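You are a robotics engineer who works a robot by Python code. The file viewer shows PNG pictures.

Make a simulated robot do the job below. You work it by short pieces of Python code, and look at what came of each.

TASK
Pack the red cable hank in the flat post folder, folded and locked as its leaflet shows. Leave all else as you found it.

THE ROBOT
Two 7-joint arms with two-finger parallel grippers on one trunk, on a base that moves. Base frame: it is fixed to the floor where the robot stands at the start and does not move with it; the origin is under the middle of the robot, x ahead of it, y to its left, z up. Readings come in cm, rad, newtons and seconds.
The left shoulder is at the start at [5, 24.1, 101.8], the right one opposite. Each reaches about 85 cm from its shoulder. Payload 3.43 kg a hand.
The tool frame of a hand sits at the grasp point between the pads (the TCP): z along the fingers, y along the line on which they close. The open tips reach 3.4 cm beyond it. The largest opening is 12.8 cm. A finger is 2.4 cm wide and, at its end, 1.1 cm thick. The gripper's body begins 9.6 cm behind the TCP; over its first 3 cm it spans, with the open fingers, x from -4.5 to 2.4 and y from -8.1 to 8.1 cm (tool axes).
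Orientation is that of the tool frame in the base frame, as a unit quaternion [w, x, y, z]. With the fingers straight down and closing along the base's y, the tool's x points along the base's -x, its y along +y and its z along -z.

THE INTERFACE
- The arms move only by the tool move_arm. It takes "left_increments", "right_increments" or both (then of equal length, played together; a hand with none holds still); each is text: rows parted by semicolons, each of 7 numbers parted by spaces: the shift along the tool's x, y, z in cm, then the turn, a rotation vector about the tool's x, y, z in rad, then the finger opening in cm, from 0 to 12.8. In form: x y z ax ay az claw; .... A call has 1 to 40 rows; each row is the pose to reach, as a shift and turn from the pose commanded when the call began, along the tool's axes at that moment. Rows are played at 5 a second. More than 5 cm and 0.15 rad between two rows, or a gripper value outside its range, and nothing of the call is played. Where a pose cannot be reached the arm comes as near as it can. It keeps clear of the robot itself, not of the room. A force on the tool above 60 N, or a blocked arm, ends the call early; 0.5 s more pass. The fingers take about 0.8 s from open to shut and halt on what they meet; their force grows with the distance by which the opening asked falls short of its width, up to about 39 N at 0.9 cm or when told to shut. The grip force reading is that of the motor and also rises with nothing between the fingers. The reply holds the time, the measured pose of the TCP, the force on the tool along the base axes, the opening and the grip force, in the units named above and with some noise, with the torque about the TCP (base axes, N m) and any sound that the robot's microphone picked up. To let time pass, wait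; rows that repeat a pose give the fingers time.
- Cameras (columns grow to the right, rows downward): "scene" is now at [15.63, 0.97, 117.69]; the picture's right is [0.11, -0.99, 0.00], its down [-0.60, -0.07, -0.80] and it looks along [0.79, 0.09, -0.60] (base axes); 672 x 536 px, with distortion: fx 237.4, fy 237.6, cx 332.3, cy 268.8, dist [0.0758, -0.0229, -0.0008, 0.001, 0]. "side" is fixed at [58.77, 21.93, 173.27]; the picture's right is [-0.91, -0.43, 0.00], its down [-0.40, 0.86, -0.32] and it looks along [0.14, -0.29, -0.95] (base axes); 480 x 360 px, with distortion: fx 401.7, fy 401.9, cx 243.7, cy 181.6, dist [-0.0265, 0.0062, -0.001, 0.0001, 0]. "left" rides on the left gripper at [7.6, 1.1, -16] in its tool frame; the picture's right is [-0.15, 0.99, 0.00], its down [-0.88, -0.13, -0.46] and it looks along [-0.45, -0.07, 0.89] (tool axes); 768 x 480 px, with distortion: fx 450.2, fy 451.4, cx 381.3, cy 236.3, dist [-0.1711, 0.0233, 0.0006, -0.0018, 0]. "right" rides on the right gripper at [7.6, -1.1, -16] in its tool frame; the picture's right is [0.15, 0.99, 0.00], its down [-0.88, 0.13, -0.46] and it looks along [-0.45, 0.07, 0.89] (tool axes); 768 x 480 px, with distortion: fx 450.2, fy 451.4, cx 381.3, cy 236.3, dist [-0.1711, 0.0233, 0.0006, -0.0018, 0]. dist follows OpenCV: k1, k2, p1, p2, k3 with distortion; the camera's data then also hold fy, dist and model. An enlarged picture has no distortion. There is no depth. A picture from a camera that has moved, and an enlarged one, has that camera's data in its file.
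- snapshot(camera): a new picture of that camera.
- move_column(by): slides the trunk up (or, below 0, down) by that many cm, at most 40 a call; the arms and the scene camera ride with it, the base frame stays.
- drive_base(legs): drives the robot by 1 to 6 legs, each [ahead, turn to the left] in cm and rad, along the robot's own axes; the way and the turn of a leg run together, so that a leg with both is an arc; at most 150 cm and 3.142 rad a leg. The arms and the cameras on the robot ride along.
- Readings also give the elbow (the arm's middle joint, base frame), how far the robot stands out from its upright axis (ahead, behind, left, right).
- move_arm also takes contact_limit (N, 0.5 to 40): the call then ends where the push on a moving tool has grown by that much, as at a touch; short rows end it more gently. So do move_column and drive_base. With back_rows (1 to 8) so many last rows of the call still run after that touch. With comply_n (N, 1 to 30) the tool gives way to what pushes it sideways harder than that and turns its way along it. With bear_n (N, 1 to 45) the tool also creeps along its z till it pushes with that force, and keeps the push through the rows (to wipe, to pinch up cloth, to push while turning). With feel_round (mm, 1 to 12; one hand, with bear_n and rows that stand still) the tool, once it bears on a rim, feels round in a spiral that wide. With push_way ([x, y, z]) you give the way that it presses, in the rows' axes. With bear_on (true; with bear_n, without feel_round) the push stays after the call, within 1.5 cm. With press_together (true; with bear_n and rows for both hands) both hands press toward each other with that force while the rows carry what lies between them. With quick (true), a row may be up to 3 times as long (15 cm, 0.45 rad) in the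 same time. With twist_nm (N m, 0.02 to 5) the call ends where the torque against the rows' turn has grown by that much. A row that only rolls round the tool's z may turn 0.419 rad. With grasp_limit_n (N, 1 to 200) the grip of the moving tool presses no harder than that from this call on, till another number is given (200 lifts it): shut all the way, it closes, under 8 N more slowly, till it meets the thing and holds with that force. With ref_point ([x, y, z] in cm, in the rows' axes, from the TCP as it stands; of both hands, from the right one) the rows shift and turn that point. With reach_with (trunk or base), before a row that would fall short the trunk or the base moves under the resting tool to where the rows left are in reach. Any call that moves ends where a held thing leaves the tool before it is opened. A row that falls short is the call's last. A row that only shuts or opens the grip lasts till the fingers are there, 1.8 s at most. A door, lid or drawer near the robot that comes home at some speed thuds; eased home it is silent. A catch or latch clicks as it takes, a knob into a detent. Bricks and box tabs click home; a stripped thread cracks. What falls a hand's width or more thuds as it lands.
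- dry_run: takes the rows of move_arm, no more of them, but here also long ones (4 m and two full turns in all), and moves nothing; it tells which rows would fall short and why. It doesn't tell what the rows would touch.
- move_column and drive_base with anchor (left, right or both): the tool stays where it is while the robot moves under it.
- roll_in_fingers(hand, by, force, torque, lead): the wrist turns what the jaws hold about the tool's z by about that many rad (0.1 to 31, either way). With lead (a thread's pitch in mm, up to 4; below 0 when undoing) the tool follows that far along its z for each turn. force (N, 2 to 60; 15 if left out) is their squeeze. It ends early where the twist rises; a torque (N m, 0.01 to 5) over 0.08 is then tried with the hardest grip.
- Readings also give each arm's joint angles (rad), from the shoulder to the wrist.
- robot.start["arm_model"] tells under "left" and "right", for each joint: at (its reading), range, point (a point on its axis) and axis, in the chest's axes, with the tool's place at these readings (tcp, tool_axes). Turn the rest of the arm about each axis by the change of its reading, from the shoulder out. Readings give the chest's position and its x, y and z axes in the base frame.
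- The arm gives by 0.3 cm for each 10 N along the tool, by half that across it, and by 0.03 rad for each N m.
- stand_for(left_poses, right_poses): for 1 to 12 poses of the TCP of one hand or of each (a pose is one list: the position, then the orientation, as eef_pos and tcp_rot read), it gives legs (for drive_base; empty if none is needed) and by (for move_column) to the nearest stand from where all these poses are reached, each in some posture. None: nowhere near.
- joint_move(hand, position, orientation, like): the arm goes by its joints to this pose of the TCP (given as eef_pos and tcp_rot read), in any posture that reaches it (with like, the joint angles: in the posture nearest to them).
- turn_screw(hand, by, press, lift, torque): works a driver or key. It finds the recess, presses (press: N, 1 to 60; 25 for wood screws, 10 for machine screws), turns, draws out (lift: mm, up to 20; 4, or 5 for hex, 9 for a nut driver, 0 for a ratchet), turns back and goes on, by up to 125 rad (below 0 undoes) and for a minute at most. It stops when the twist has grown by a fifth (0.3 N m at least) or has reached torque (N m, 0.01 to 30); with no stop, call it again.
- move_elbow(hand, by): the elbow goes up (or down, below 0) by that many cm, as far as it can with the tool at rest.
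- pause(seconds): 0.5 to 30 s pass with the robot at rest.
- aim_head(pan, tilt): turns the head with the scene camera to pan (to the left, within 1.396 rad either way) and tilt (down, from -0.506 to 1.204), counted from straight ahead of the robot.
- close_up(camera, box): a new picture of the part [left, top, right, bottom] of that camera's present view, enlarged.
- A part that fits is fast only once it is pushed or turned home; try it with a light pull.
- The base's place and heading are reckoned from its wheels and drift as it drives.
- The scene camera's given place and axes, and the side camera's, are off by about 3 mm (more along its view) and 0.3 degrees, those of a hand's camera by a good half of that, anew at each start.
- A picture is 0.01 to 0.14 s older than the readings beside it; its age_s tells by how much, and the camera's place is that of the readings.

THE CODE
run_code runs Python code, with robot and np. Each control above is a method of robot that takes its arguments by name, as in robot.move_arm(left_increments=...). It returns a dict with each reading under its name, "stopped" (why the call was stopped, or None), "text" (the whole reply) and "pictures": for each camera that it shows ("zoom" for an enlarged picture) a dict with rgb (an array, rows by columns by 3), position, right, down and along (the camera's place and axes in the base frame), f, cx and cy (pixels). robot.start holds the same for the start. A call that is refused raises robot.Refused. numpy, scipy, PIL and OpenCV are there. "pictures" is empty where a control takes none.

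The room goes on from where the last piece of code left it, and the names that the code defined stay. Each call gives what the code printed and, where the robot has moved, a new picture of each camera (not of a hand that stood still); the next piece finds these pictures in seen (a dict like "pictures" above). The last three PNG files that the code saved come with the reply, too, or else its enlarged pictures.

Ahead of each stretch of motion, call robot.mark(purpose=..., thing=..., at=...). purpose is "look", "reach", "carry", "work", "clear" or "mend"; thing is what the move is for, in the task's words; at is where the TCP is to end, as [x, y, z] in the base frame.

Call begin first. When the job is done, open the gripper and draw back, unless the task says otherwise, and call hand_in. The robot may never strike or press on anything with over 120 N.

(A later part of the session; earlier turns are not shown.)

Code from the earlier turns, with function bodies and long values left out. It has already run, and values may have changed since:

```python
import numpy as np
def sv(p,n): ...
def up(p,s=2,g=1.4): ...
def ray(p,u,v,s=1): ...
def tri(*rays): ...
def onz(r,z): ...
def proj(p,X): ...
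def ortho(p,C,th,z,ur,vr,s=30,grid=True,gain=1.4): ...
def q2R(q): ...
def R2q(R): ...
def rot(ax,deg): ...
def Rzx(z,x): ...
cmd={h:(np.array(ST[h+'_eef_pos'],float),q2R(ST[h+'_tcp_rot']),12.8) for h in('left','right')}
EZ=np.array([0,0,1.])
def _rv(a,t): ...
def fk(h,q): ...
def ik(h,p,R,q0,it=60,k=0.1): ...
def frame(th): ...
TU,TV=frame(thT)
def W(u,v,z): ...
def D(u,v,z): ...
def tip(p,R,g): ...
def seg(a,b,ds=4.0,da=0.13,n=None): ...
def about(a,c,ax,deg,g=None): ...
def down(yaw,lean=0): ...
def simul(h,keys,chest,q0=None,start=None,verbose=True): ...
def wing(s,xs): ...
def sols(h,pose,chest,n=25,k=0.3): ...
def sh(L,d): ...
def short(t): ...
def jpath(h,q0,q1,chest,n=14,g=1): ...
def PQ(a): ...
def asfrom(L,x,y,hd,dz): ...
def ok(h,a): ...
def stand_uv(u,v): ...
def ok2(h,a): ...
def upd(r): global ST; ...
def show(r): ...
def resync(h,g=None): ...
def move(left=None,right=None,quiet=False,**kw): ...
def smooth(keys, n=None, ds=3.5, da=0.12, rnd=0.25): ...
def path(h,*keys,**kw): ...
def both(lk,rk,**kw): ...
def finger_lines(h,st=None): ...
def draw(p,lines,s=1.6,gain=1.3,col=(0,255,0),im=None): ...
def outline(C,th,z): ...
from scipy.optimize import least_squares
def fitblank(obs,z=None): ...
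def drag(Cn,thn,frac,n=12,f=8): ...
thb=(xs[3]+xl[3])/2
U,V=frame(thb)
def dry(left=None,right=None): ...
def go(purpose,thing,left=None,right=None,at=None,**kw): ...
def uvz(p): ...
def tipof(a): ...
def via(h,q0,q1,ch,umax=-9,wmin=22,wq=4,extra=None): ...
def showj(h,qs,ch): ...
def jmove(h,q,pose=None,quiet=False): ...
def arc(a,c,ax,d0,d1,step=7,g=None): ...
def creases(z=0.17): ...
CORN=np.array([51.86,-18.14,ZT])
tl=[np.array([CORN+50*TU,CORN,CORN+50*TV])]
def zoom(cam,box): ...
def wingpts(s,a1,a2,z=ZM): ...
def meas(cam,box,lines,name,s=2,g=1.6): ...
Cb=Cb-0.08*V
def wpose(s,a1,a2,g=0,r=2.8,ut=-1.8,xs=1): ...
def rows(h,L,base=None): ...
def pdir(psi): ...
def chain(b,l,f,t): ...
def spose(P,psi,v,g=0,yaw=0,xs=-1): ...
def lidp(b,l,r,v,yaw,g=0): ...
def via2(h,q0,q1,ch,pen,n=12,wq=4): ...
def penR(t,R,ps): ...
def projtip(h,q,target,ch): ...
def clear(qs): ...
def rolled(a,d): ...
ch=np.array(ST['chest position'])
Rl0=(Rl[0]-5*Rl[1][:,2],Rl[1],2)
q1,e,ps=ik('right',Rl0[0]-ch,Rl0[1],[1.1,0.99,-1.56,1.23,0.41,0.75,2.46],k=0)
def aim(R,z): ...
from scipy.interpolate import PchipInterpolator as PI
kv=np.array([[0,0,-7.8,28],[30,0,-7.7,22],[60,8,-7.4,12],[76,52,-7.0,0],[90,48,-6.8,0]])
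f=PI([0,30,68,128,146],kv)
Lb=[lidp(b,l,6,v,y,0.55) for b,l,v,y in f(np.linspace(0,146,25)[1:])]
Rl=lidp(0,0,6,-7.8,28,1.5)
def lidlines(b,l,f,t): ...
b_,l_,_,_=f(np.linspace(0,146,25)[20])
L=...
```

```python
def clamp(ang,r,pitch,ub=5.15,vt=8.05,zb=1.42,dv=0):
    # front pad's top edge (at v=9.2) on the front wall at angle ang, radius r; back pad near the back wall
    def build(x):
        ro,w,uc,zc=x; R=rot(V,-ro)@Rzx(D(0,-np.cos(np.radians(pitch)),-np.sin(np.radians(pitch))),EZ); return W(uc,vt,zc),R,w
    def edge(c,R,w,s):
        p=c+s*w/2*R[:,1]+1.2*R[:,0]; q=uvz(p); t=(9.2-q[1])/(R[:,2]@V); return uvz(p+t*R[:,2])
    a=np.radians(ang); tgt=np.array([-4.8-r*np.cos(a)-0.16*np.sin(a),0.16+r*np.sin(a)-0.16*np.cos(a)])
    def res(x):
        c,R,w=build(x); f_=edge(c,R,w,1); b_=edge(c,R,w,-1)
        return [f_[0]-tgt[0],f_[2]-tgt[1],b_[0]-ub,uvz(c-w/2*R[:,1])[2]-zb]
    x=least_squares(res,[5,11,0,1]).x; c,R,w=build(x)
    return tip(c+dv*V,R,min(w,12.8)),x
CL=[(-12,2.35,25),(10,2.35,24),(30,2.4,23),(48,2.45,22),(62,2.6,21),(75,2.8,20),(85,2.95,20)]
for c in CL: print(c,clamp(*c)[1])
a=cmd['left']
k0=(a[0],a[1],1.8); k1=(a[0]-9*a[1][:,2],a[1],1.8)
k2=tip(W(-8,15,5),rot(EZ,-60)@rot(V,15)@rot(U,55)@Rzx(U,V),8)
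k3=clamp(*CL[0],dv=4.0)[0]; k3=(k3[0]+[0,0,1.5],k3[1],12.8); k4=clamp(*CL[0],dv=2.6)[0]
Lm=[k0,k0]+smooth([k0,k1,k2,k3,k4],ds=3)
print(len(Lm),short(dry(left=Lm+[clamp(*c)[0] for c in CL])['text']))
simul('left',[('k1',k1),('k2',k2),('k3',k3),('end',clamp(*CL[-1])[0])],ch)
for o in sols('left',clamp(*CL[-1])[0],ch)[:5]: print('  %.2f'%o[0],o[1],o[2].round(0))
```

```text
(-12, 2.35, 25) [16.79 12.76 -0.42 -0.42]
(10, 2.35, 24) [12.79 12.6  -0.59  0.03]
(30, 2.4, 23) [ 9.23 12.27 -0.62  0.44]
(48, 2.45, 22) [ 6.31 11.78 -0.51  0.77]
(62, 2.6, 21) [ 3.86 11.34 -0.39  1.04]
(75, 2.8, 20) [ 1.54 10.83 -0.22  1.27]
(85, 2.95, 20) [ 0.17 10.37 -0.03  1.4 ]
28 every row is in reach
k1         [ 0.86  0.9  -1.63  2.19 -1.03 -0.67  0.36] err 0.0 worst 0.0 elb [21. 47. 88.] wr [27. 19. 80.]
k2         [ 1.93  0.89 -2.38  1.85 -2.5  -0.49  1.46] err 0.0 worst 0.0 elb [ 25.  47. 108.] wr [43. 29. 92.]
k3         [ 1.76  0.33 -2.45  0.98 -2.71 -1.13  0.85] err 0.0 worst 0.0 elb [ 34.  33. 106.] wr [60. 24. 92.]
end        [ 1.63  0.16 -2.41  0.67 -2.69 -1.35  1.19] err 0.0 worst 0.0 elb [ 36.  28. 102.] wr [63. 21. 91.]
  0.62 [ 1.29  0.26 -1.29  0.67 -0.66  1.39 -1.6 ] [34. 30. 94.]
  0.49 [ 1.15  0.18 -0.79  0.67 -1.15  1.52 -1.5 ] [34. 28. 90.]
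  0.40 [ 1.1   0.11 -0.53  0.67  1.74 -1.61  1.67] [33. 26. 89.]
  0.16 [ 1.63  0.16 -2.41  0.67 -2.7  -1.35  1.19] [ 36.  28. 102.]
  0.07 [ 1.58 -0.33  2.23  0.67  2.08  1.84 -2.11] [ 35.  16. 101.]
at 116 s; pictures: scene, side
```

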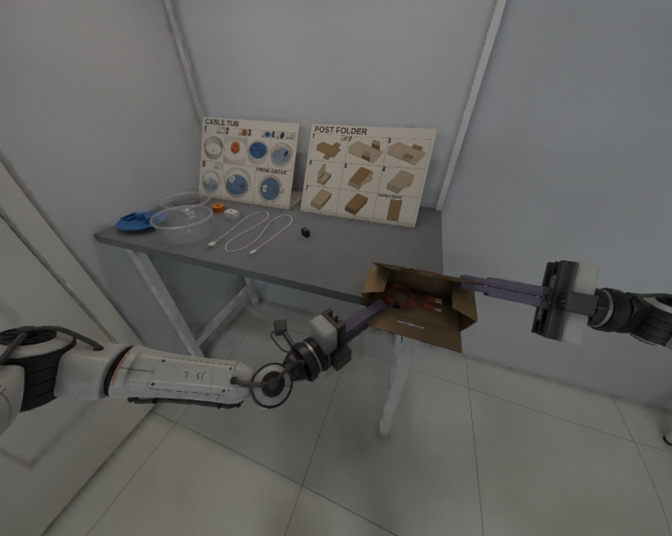

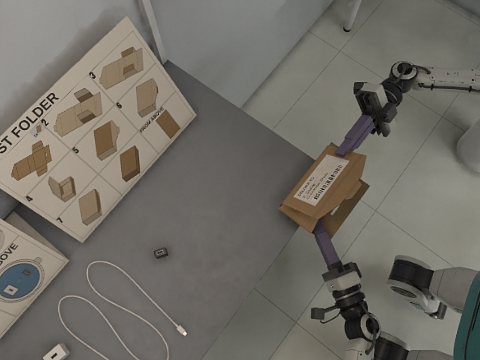

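```python
def boxpts(x,y,z,n=(3,3,5)):
    return np.array([[a,b,c] for a in np.linspace(*x,n[0]) for b in np.linspace(*y,n[1]) for c in np.linspace(*z,n[2])])
def handpts(a):
    p,R,g=a;w=g/2;P=[]
    for s in(1,-1):
        P.append(boxpts((-1.2,1.2),(s*w,s*(w+1.1)),(-0.3,3.5))); P.append(boxpts((-1.35,1.35),(s*w,s*(w+1.75)),(-9.6,-0.3),(3,3,9)))
    Bd=[boxpts((-2.4,2.4),(-8.1,8.1),(-15,-9.6)),boxpts((-4.6,-2.4),(-2.5,2.5),(-16,-11.5)),boxpts((5.5,10.5),(-3.3,3.3),(-20,-15)),boxpts((-5.5,5.5),(-5.5,5.5),(-28,-19))]
    return p+np.vstack(P)@R.T,p+np.vstack(Bd)@R.T
def dbox(Q,lo,hi):
    d=np.maximum(np.array(lo)-Q,Q-np.array(hi)); return (np.linalg.norm(np.maximum(d,0),axis=1)+np.minimum(d.max(1),0)).min()
def dtable(P):
    d=P-CORN; return dbox(np.stack([d@TU,d@TV,d@EZ],1),(0,0,-3),(55,100,0))
for x in Lm+[clamp(*c)[0] for c in CL]:
    F,Bd=handpts(x); Q=uvz(F)
    print(tipof(x),'%.1f'%x[2],'table f %.2f b %.2f | wallL %.2f front %.2f'%(dtable(F),dtable(Bd),dbox(Q,(-4.7,9,0),(4.7,10.5,4.6)),dbox(Q,(-9.35,-9,0),(-4.8,9.2,0.16))))
```

```text
[-2.95  5.8   0.03] 1.8 table f 0.42 b 11.08 | wallL 0.79 front 0.77
[-2.95  5.8   0.03] 1.8 table f 0.42 b 11.08 | wallL 0.79 front 0.77
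[-4.79  6.86  0.03] 1.8 table f 2.24 b 12.91 | wallL 0.71 front 0.77
[-6.65  7.94  0.03] 1.8 table f 4.09 b 14.76 | wallL 1.26 front 0.77
[-8.56  9.04  0.03] 1.8 table f 6.00 b 16.66 | wallL 3.18 front 0.77
[-10.26  10.08   0.09] 1.9 table f 7.66 b 18.29 | wallL 4.90 front 1.44
[-10.52  10.6    0.46] 2.3 table f 7.81 b 18.17 | wallL 5.21 front 1.88
[-10.27  10.96   0.95] 2.8 table f 7.38 b 16.82 | wallL 4.94 front 1.80
[-10.02  11.34   1.44] 3.4 table f 6.90 b 15.46 | wallL 4.72 front 1.92
[-9.76 11.75  1.95] 3.9 table f 6.38 b 14.31 | wallL 4.59 front 2.32
[-9.49 12.2   2.45] 4.6 table f 5.80 b 12.88 | wallL 4.57 front 2.95
[-9.22 12.67  2.96] 5.2 table f 5.19 b 11.47 | wallL 4.68 front 3.77
[-8.94 13.17  3.46] 5.8 table f 4.59 b 10.03 | wallL 4.91 front 4.66
[-8.65 13.71  3.95] 6.5 table f 4.07 b 8.76 | wallL 5.26 front 5.63
[-8.36 14.28  4.43] 7.2 table f 3.73 b 8.00 | wallL 5.78 front 6.62
[-8.04 14.82  4.86] 7.8 table f 3.51 b 7.88 | wallL 6.38 front 7.07
[-7.35 14.71  4.71] 8.4 table f 2.53 b 6.81 | wallL 6.14 front 6.62
[-6.53 14.34  4.33] 8.9 table f 1.28 b 5.19 | wallL 5.55 front 5.81
[-5.73 14.    3.94] 9.4 table f 1.01 b 3.75 | wallL 5.01 front 5.02
[-4.97 13.68  3.55] 9.9 table f 1.06 b 3.20 | wallL 4.54 front 4.28
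[-4.23 13.39  3.17] 10.4 table f 1.16 b 3.59 | wallL 4.16 front 3.59
[-3.53 13.12  2.8 ] 10.9 table f 1.29 b 4.09 | wallL 3.74 front 2.97
[-2.85 12.87  2.43] 11.3 table f 1.42 b 3.55 | wallL 3.18 front 2.59
[-2.21 12.64  2.08] 11.7 table f 1.51 b 3.18 | wallL 2.61 front 2.46
[-1.58 12.42  1.73] 12.1 table f 1.62 b 3.29 | wallL 2.05 front 2.35
[-0.98 12.22  1.39] 12.5 table f 1.73 b 3.01 | wallL 1.49 front 2.12
[-0.52 11.78  0.81] 12.7 table f 1.51 b 2.61 | wallL 0.97 front 1.93
[-0.42 10.65 -0.42] 12.8 table f 0.34 b 1.61 | wallL 0.69 front 1.53
[-0.42  8.05 -0.42] 12.8 table f 0.34 b 1.61 | wallL 0.34 front 0.50
[-0.59  8.05  0.03] 12.6 table f 0.31 b 1.84 | wallL 0.36 front -0.04
[-0.62  8.05  0.44] 12.3 table f 0.29 b 2.00 | wallL 0.39 front 0.17
[-0.51  8.05  0.77] 11.8 table f 0.28 b 2.08 | wallL 0.41 front -0.07
[-0.39  8.05  1.04] 11.3 table f 0.27 b 2.08 | wallL 0.42 front 0.17
[-0.22  8.05  1.27] 10.8 table f 0.26 b 2.05 | wallL 0.44 front 0.03
[-0.03  8.05  1.4 ] 10.4 table f 0.26 b 2.18 | wallL 0.45 front 0.06
at 116 s; pictures: none, as the robot has not moved
```

```python
Lm[-1]=(k4[0]+[0,0,0.3],k4[1],12.8)
go('reach','front wall of the post folder',left=[k0]+Lm,at=clamp(*CL[0])[0][0],grasp_limit_n=200)
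def frontlines(a):
    d=pdir(180-a);h=W(-4.8,0,0.16)
    return [np.array([h+9.2*V,h+4.55*d+9.2*V,h+4.55*d-9.2*V,h-9.2*V,h+9.2*V]),np.array([h+r*d+v*V for r,v in[(0.85,2.7),(1.45,2.7),(1.45,-2.7),(0.85,-2.7),(0.85,2.7)]])]
Z=meas('scene',[300,220,500,370],lidlines(90,52,0,0)+frontlines(0),'a.png')
ZL=meas('left',[120,40,660,378],lidlines(90,52,0,0)+frontlines(0)+finger_lines('left'),'b.png',1.8)
```

```text
t 123.4 stopped None chest [-0.07, -0.04, 101.62]
left tip uvz [-0.34 10.61  0.1 ] z [ 0.12 -0.91 -0.4 ] x [-0.26 -0.42  0.87] F [-0.13 -0.34  0.6 ] T [-0.    0.01 -0.03] w 12.78 gf 0.0 q [ 1.68  0.36 -2.28  0.99 -2.88 -1.07  0.92]
right tip uvz [-0.01 -6.97  8.41] z [0. 1. 0.] x [ 0.78  0.   -0.62] F [-0.53  0.08  0.8 ] T [ 0.02  0.   -0.02] w 0.11 gf 18.5 q [ 0.97  1.11 -1.15  1.41 -0.15  1.08  0.49]
   left joints allow a turn about the tool's z of : [3.84, -2.094]
at 123 s; pictures: scene, left, side, a.png, b.png
```

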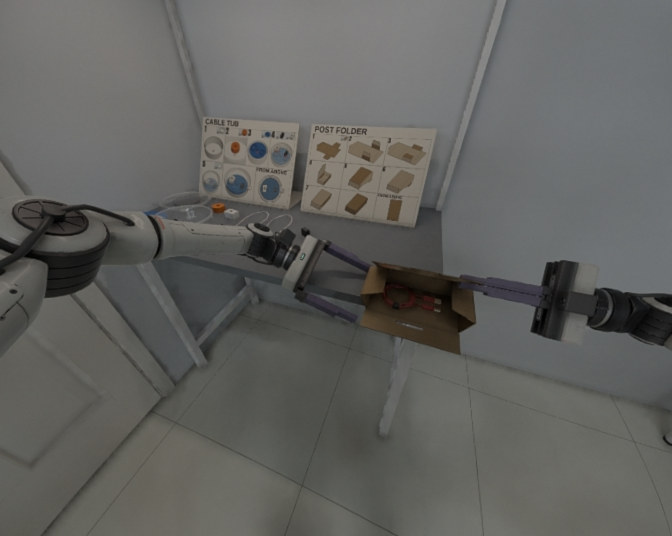

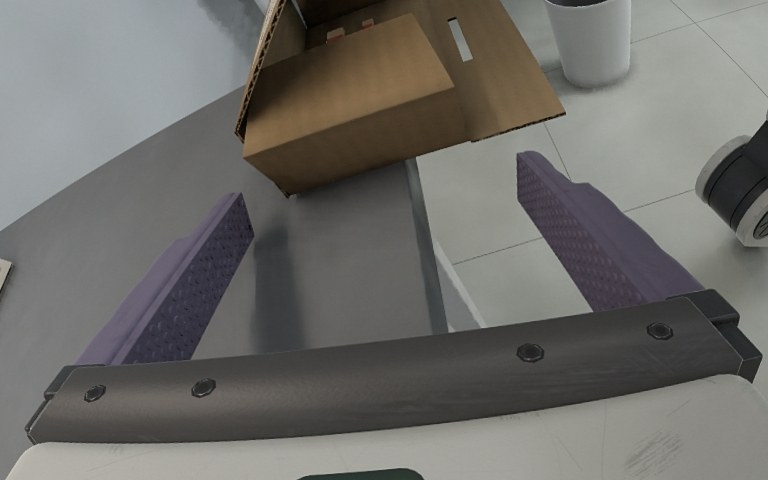

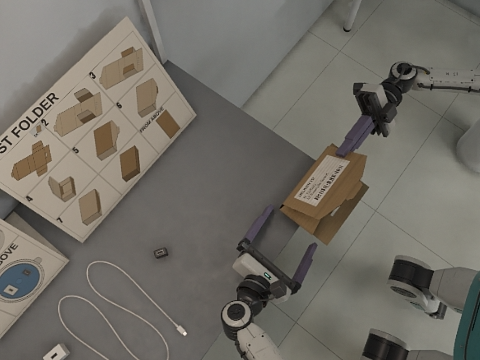

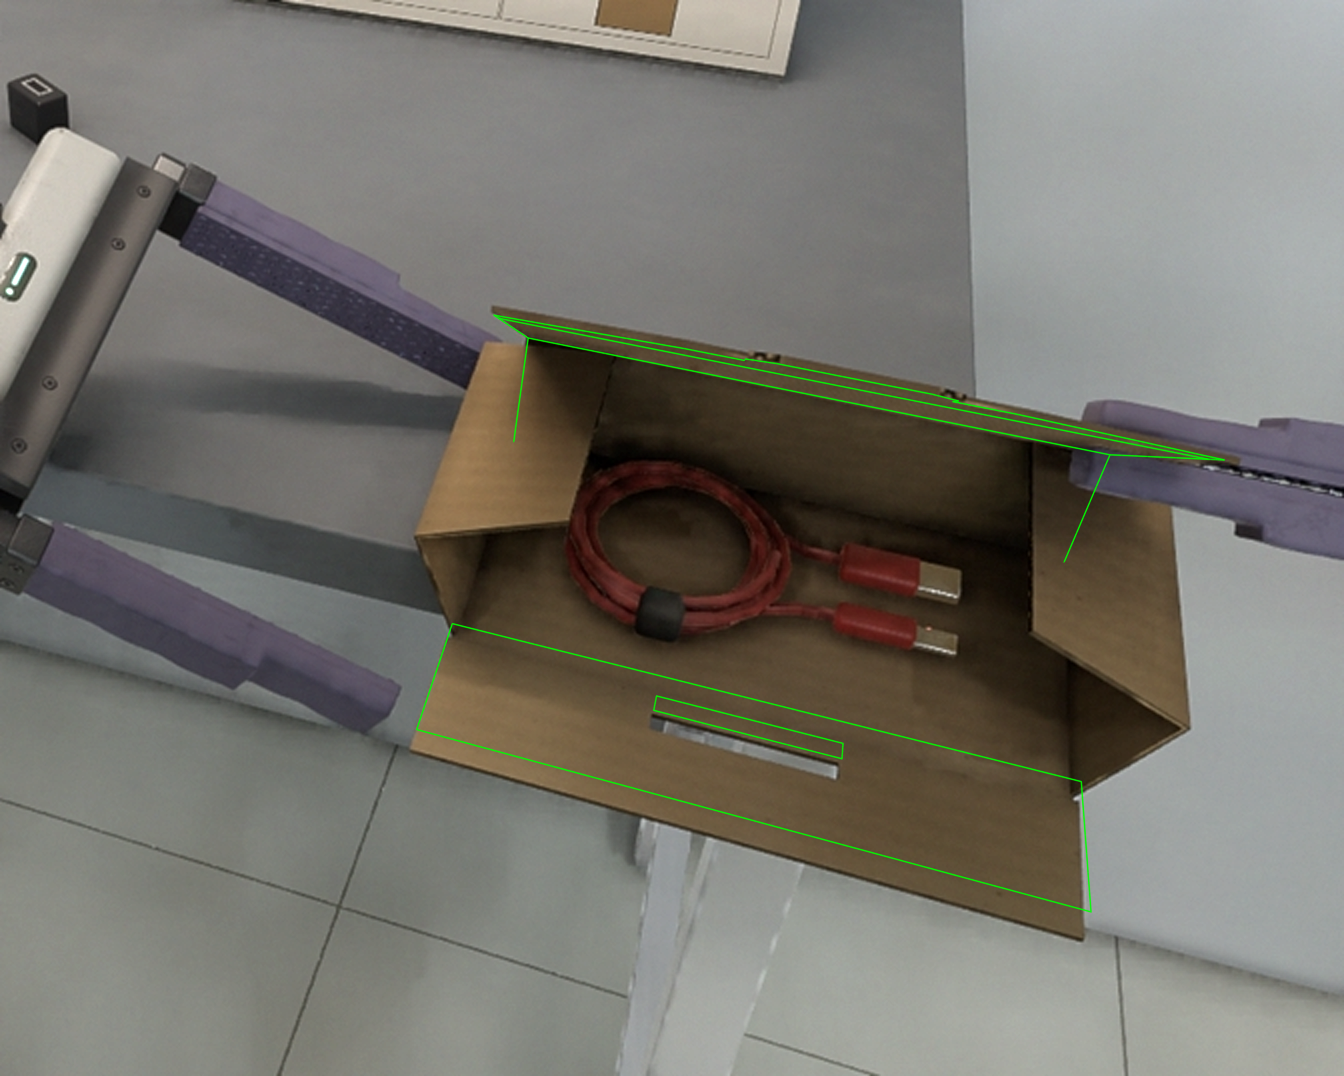

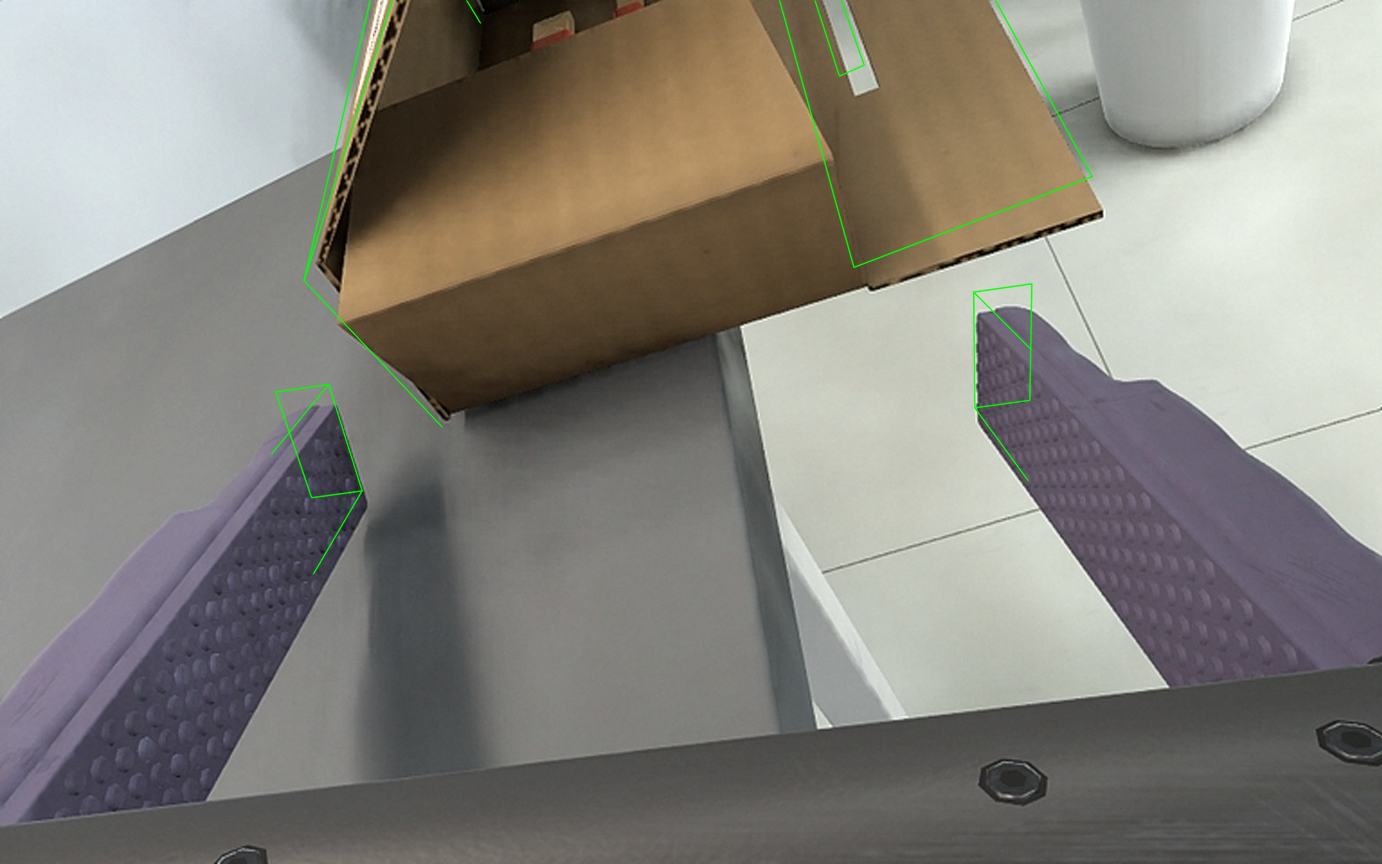

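```python
for nm,a_,b_ in[('front wall L corner',(411,748),(1102,213)),('front hinge L',(451,634),(872,288)),('wallL top front',(416,537),(833,159)),('wallL top back',(483,343),(339,324)),('slot',(650,729),(856,96))]:
    x,e=tri(ray(Z,*a_,2),ray(ZL,*b_,1.8)); print(nm,uvz(x),round(e,2))
def onplane(r,n,P):
    o,d=r; return uvz(o+d*((P-o)@n)/(d@n))
print(onplane(ray(Z,1084,938,2),V,W(0,-9.2,0)),onplane(ray(Z,1084,938,2),EZ,W(0,0,-0.1)))
ZR=meas('right',[330,0,730,320],lidlines(90,52,0,0)+frontlines(0)+tl,'b.png',2)
```

```text
front wall L corner [-9.41  9.29 -0.69] 0.02
front hinge L [-4.91  9.24 -0.37] 0.13
wallL top front [-5.15 10.57  3.69] 0.06
wallL top back [ 4.02 10.61  4.56] 0.11
slot [-5.99  2.59 -0.75] 0.17
[-9.77 -9.2  -0.45] [-10.07  -9.08  -0.1 ]
at 123 s; pictures: b.png
```

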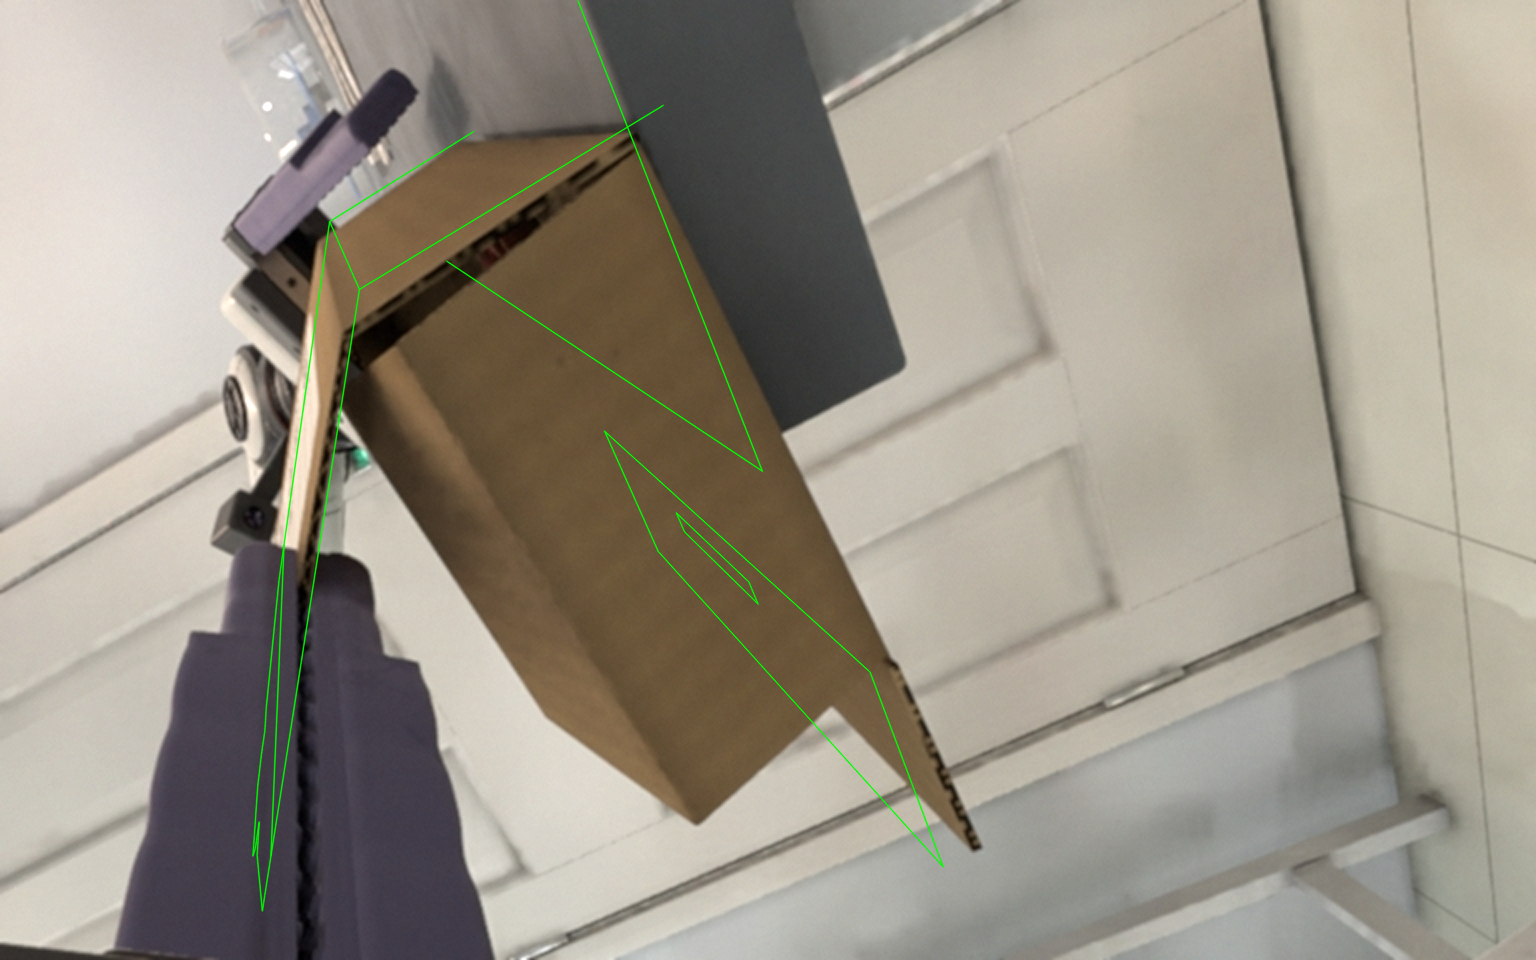

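```python
a=cmd['right']; b=(a[0]+D(0.33,0,-0.35),a[1],0)
c0=clamp(-16,2.35,25,zb=1.38)[0]
go(None,None,left=[cmd['left'],(c0[0]+2.4*V,c0[1],12.8)]+seg((c0[0]+2.4*V,c0[1],12.8),c0,n=4),right=seg(a,b,n=2),contact_limit=5)
Z=meas('scene',[300,220,500,370],lidlines(90,52,0,0)+frontlines(0),'a.png')
ZL=meas('left',[120,40,660,378],lidlines(90,52,0,0)+frontlines(0)+finger_lines('left'),'b.png',1.8)
```

```text
t 125.3 stopped None chest [-0.05, 0.0, 101.8]
left tip uvz [-0.51  7.93 -0.57] z [ 0.13 -0.91 -0.4 ] x [-0.27 -0.42  0.87] F [0.7  0.06 1.1 ] T [0.01 0.   0.02] w 12.78 gf 0.0 q [ 1.71  0.3  -2.34  1.02 -2.79 -1.02  0.87]
right tip uvz [ 0.31 -7.1   8.19] z [0. 1. 0.] x [ 0.78 -0.   -0.62] F [ 0.06 -1.12  2.1 ] T [ 0.   -0.06 -0.07] w 0.11 gf 19.0 q [ 0.97  1.09 -1.15  1.39 -0.15  1.09  0.48]
   left joints allow a turn about the tool's z of : [3.84, -2.269]
   right joints allow a turn about the tool's z of : [2.793, -4.014]
at 125 s; pictures: scene, right, left, side, a.png, b.png
```

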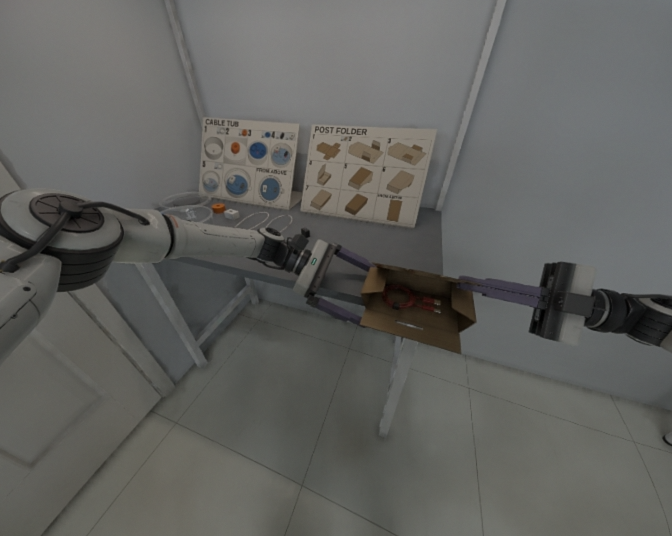

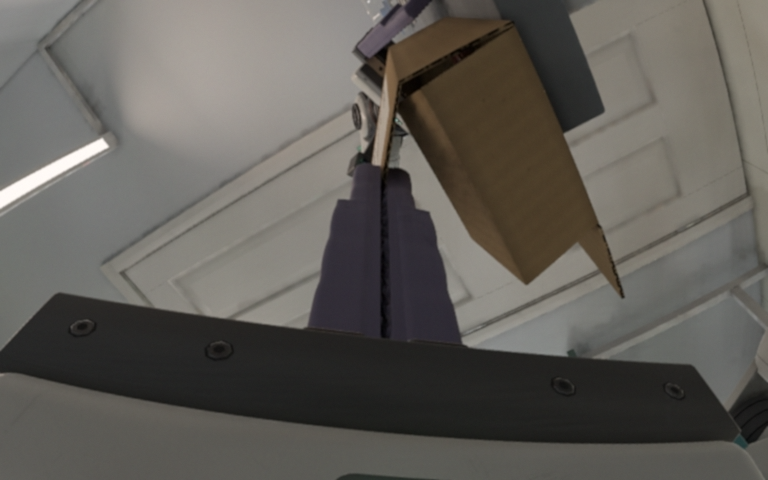

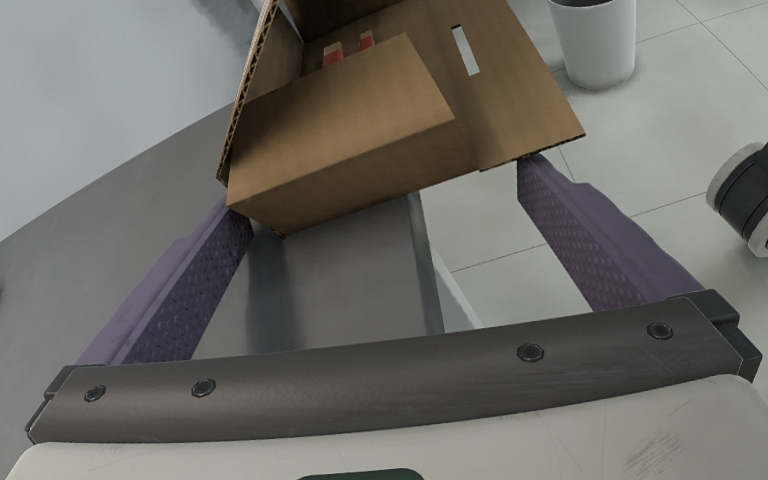

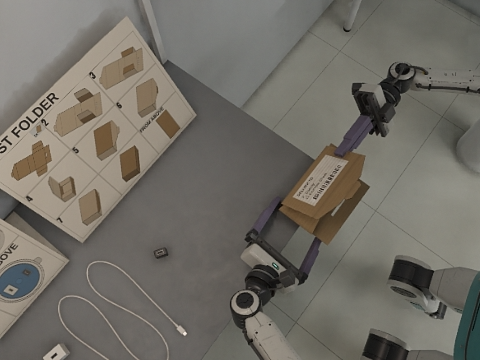

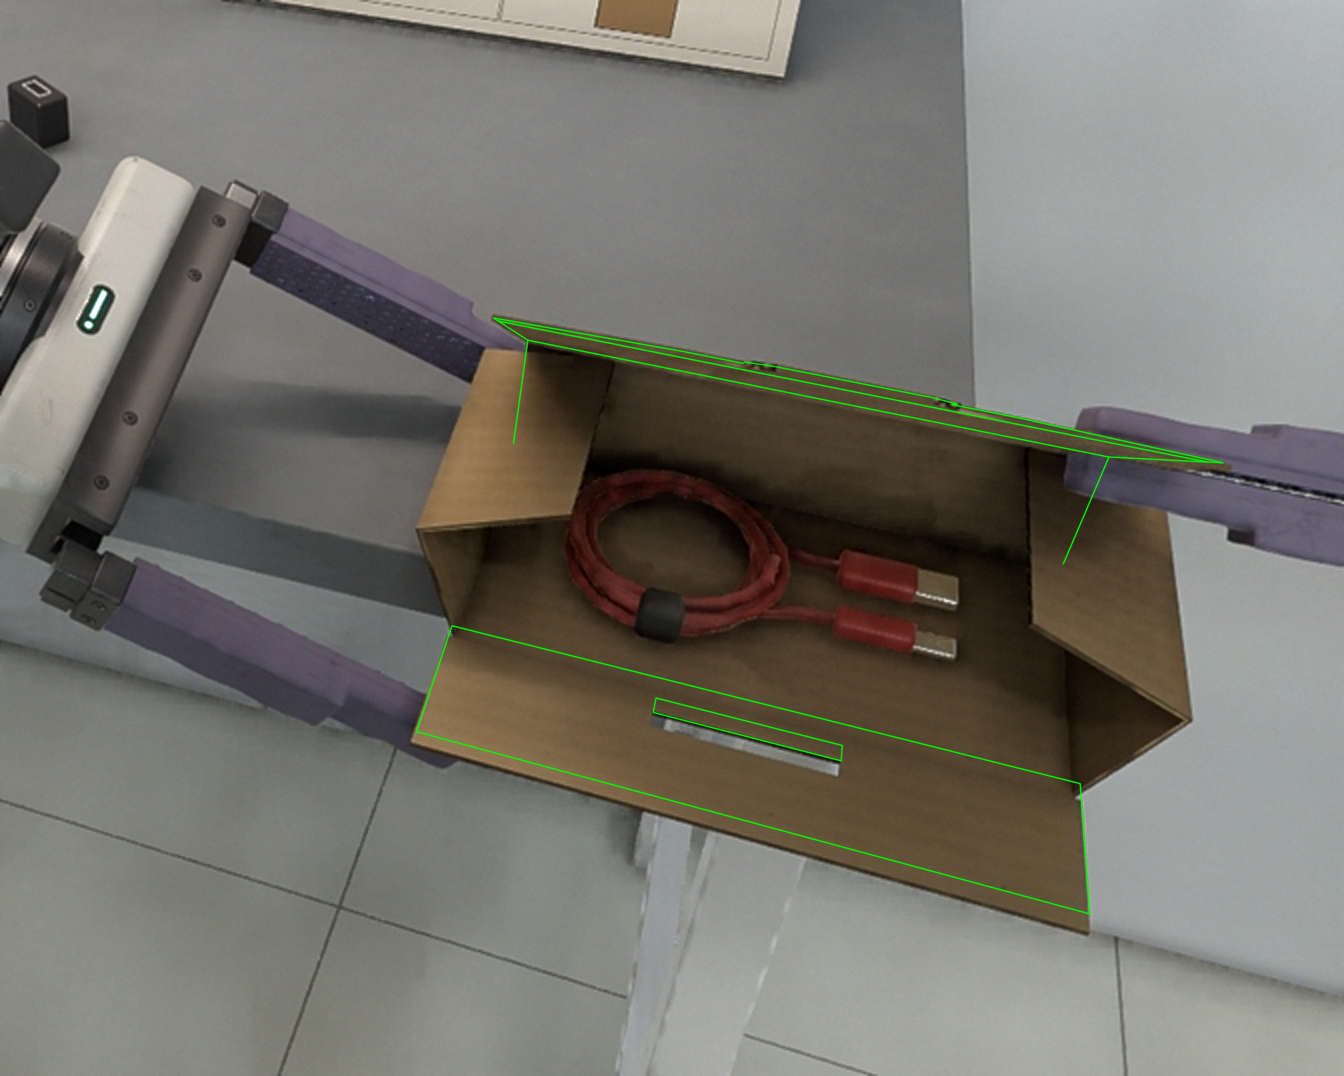

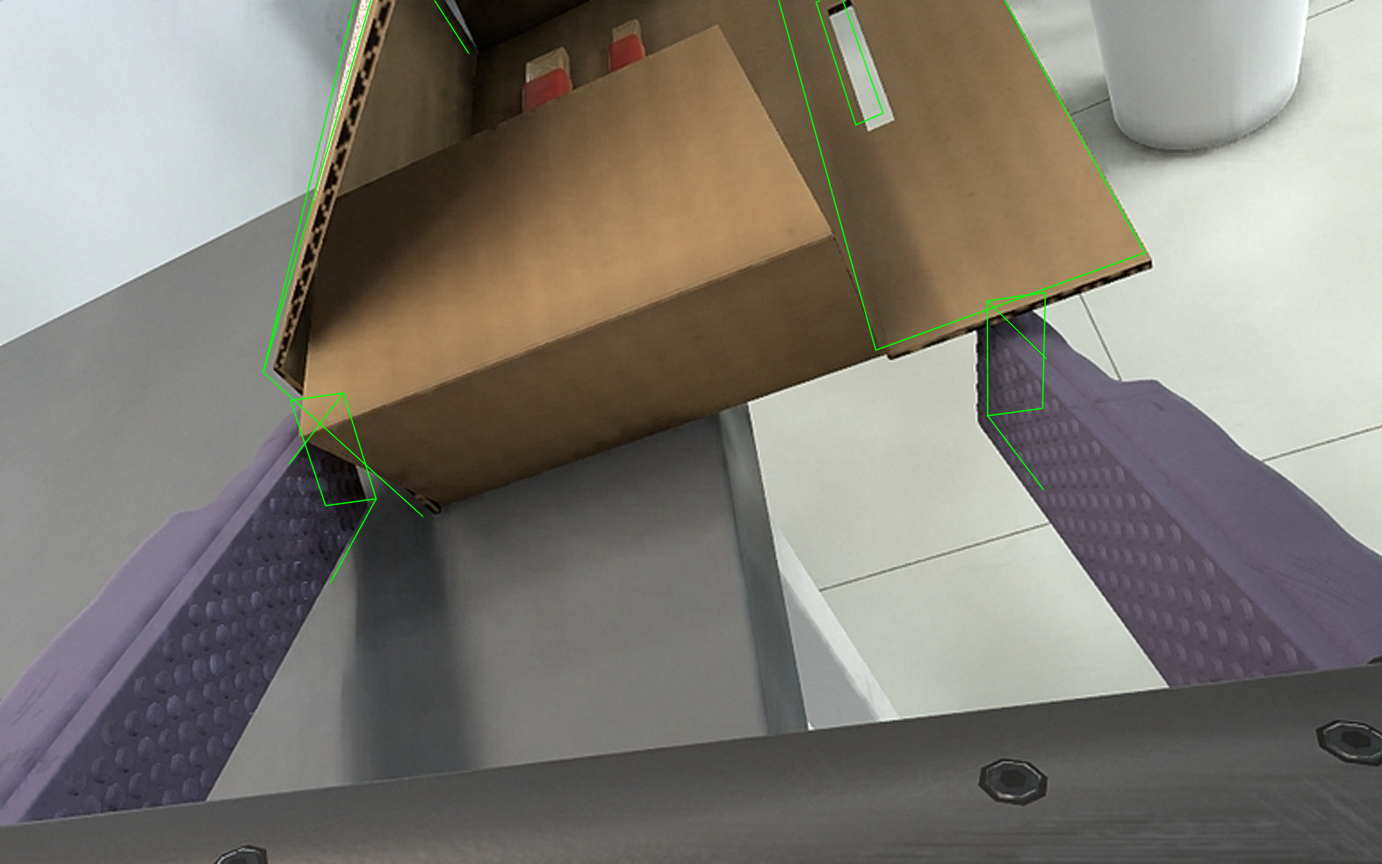

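```python
L=[]
for i,c in enumerate([(-3,2.35,24.5)]+CL[1:]):
    x=clamp(*c)[0]; L.append((x[0]-0.25*U*(i/6),x[1],x[2]))
L2=[]
pv=cmd['left']
for x in L: L2+=seg(pv,x,n=2); pv=x
go('work','front wall of the post folder',left=L2+L2[-1:],contact_limit=8)
Z=meas('scene',[300,220,500,370],lidlines(90,52,0,0)+frontlines(85),'a.png')
ZL=meas('left',[120,20,660,358],lidlines(90,52,0,0)+frontlines(85)+finger_lines('left'),'b.png',1.8)
ZR=meas('right',[330,0,730,320],lidlines(90,52,0,0)+frontlines(85),'c.png',1.6)
```

```text
t 128.8 stopped None chest [-0.04, 0.0, 101.8]
left tip uvz [-0.28  8.01  1.53] z [ 0.   -0.94 -0.34] x [-0.   -0.34  0.94] F [-0.94  0.09 -1.2 ] T [ 0.07 -0.09 -0.04] w 10.35 gf 0.6 q [ 1.63  0.19 -2.37  0.71 -2.73 -1.33  1.19]
right tip uvz [ 0.5  -6.97  8.1 ] z [0.01 1.   0.  ] x [ 0.78 -0.   -0.62] F [ 0.31 -0.44  1.3 ] T [ 0.17  0.02 -0.16] w 0.12 gf 19.0 q [ 0.96  1.09 -1.14  1.39 -0.15  1.08  0.48]
   left joints allow a turn about the tool's z of : [4.189, -1.745]
at 129 s; pictures: scene, left, side, a.png, b.png, c.png
```

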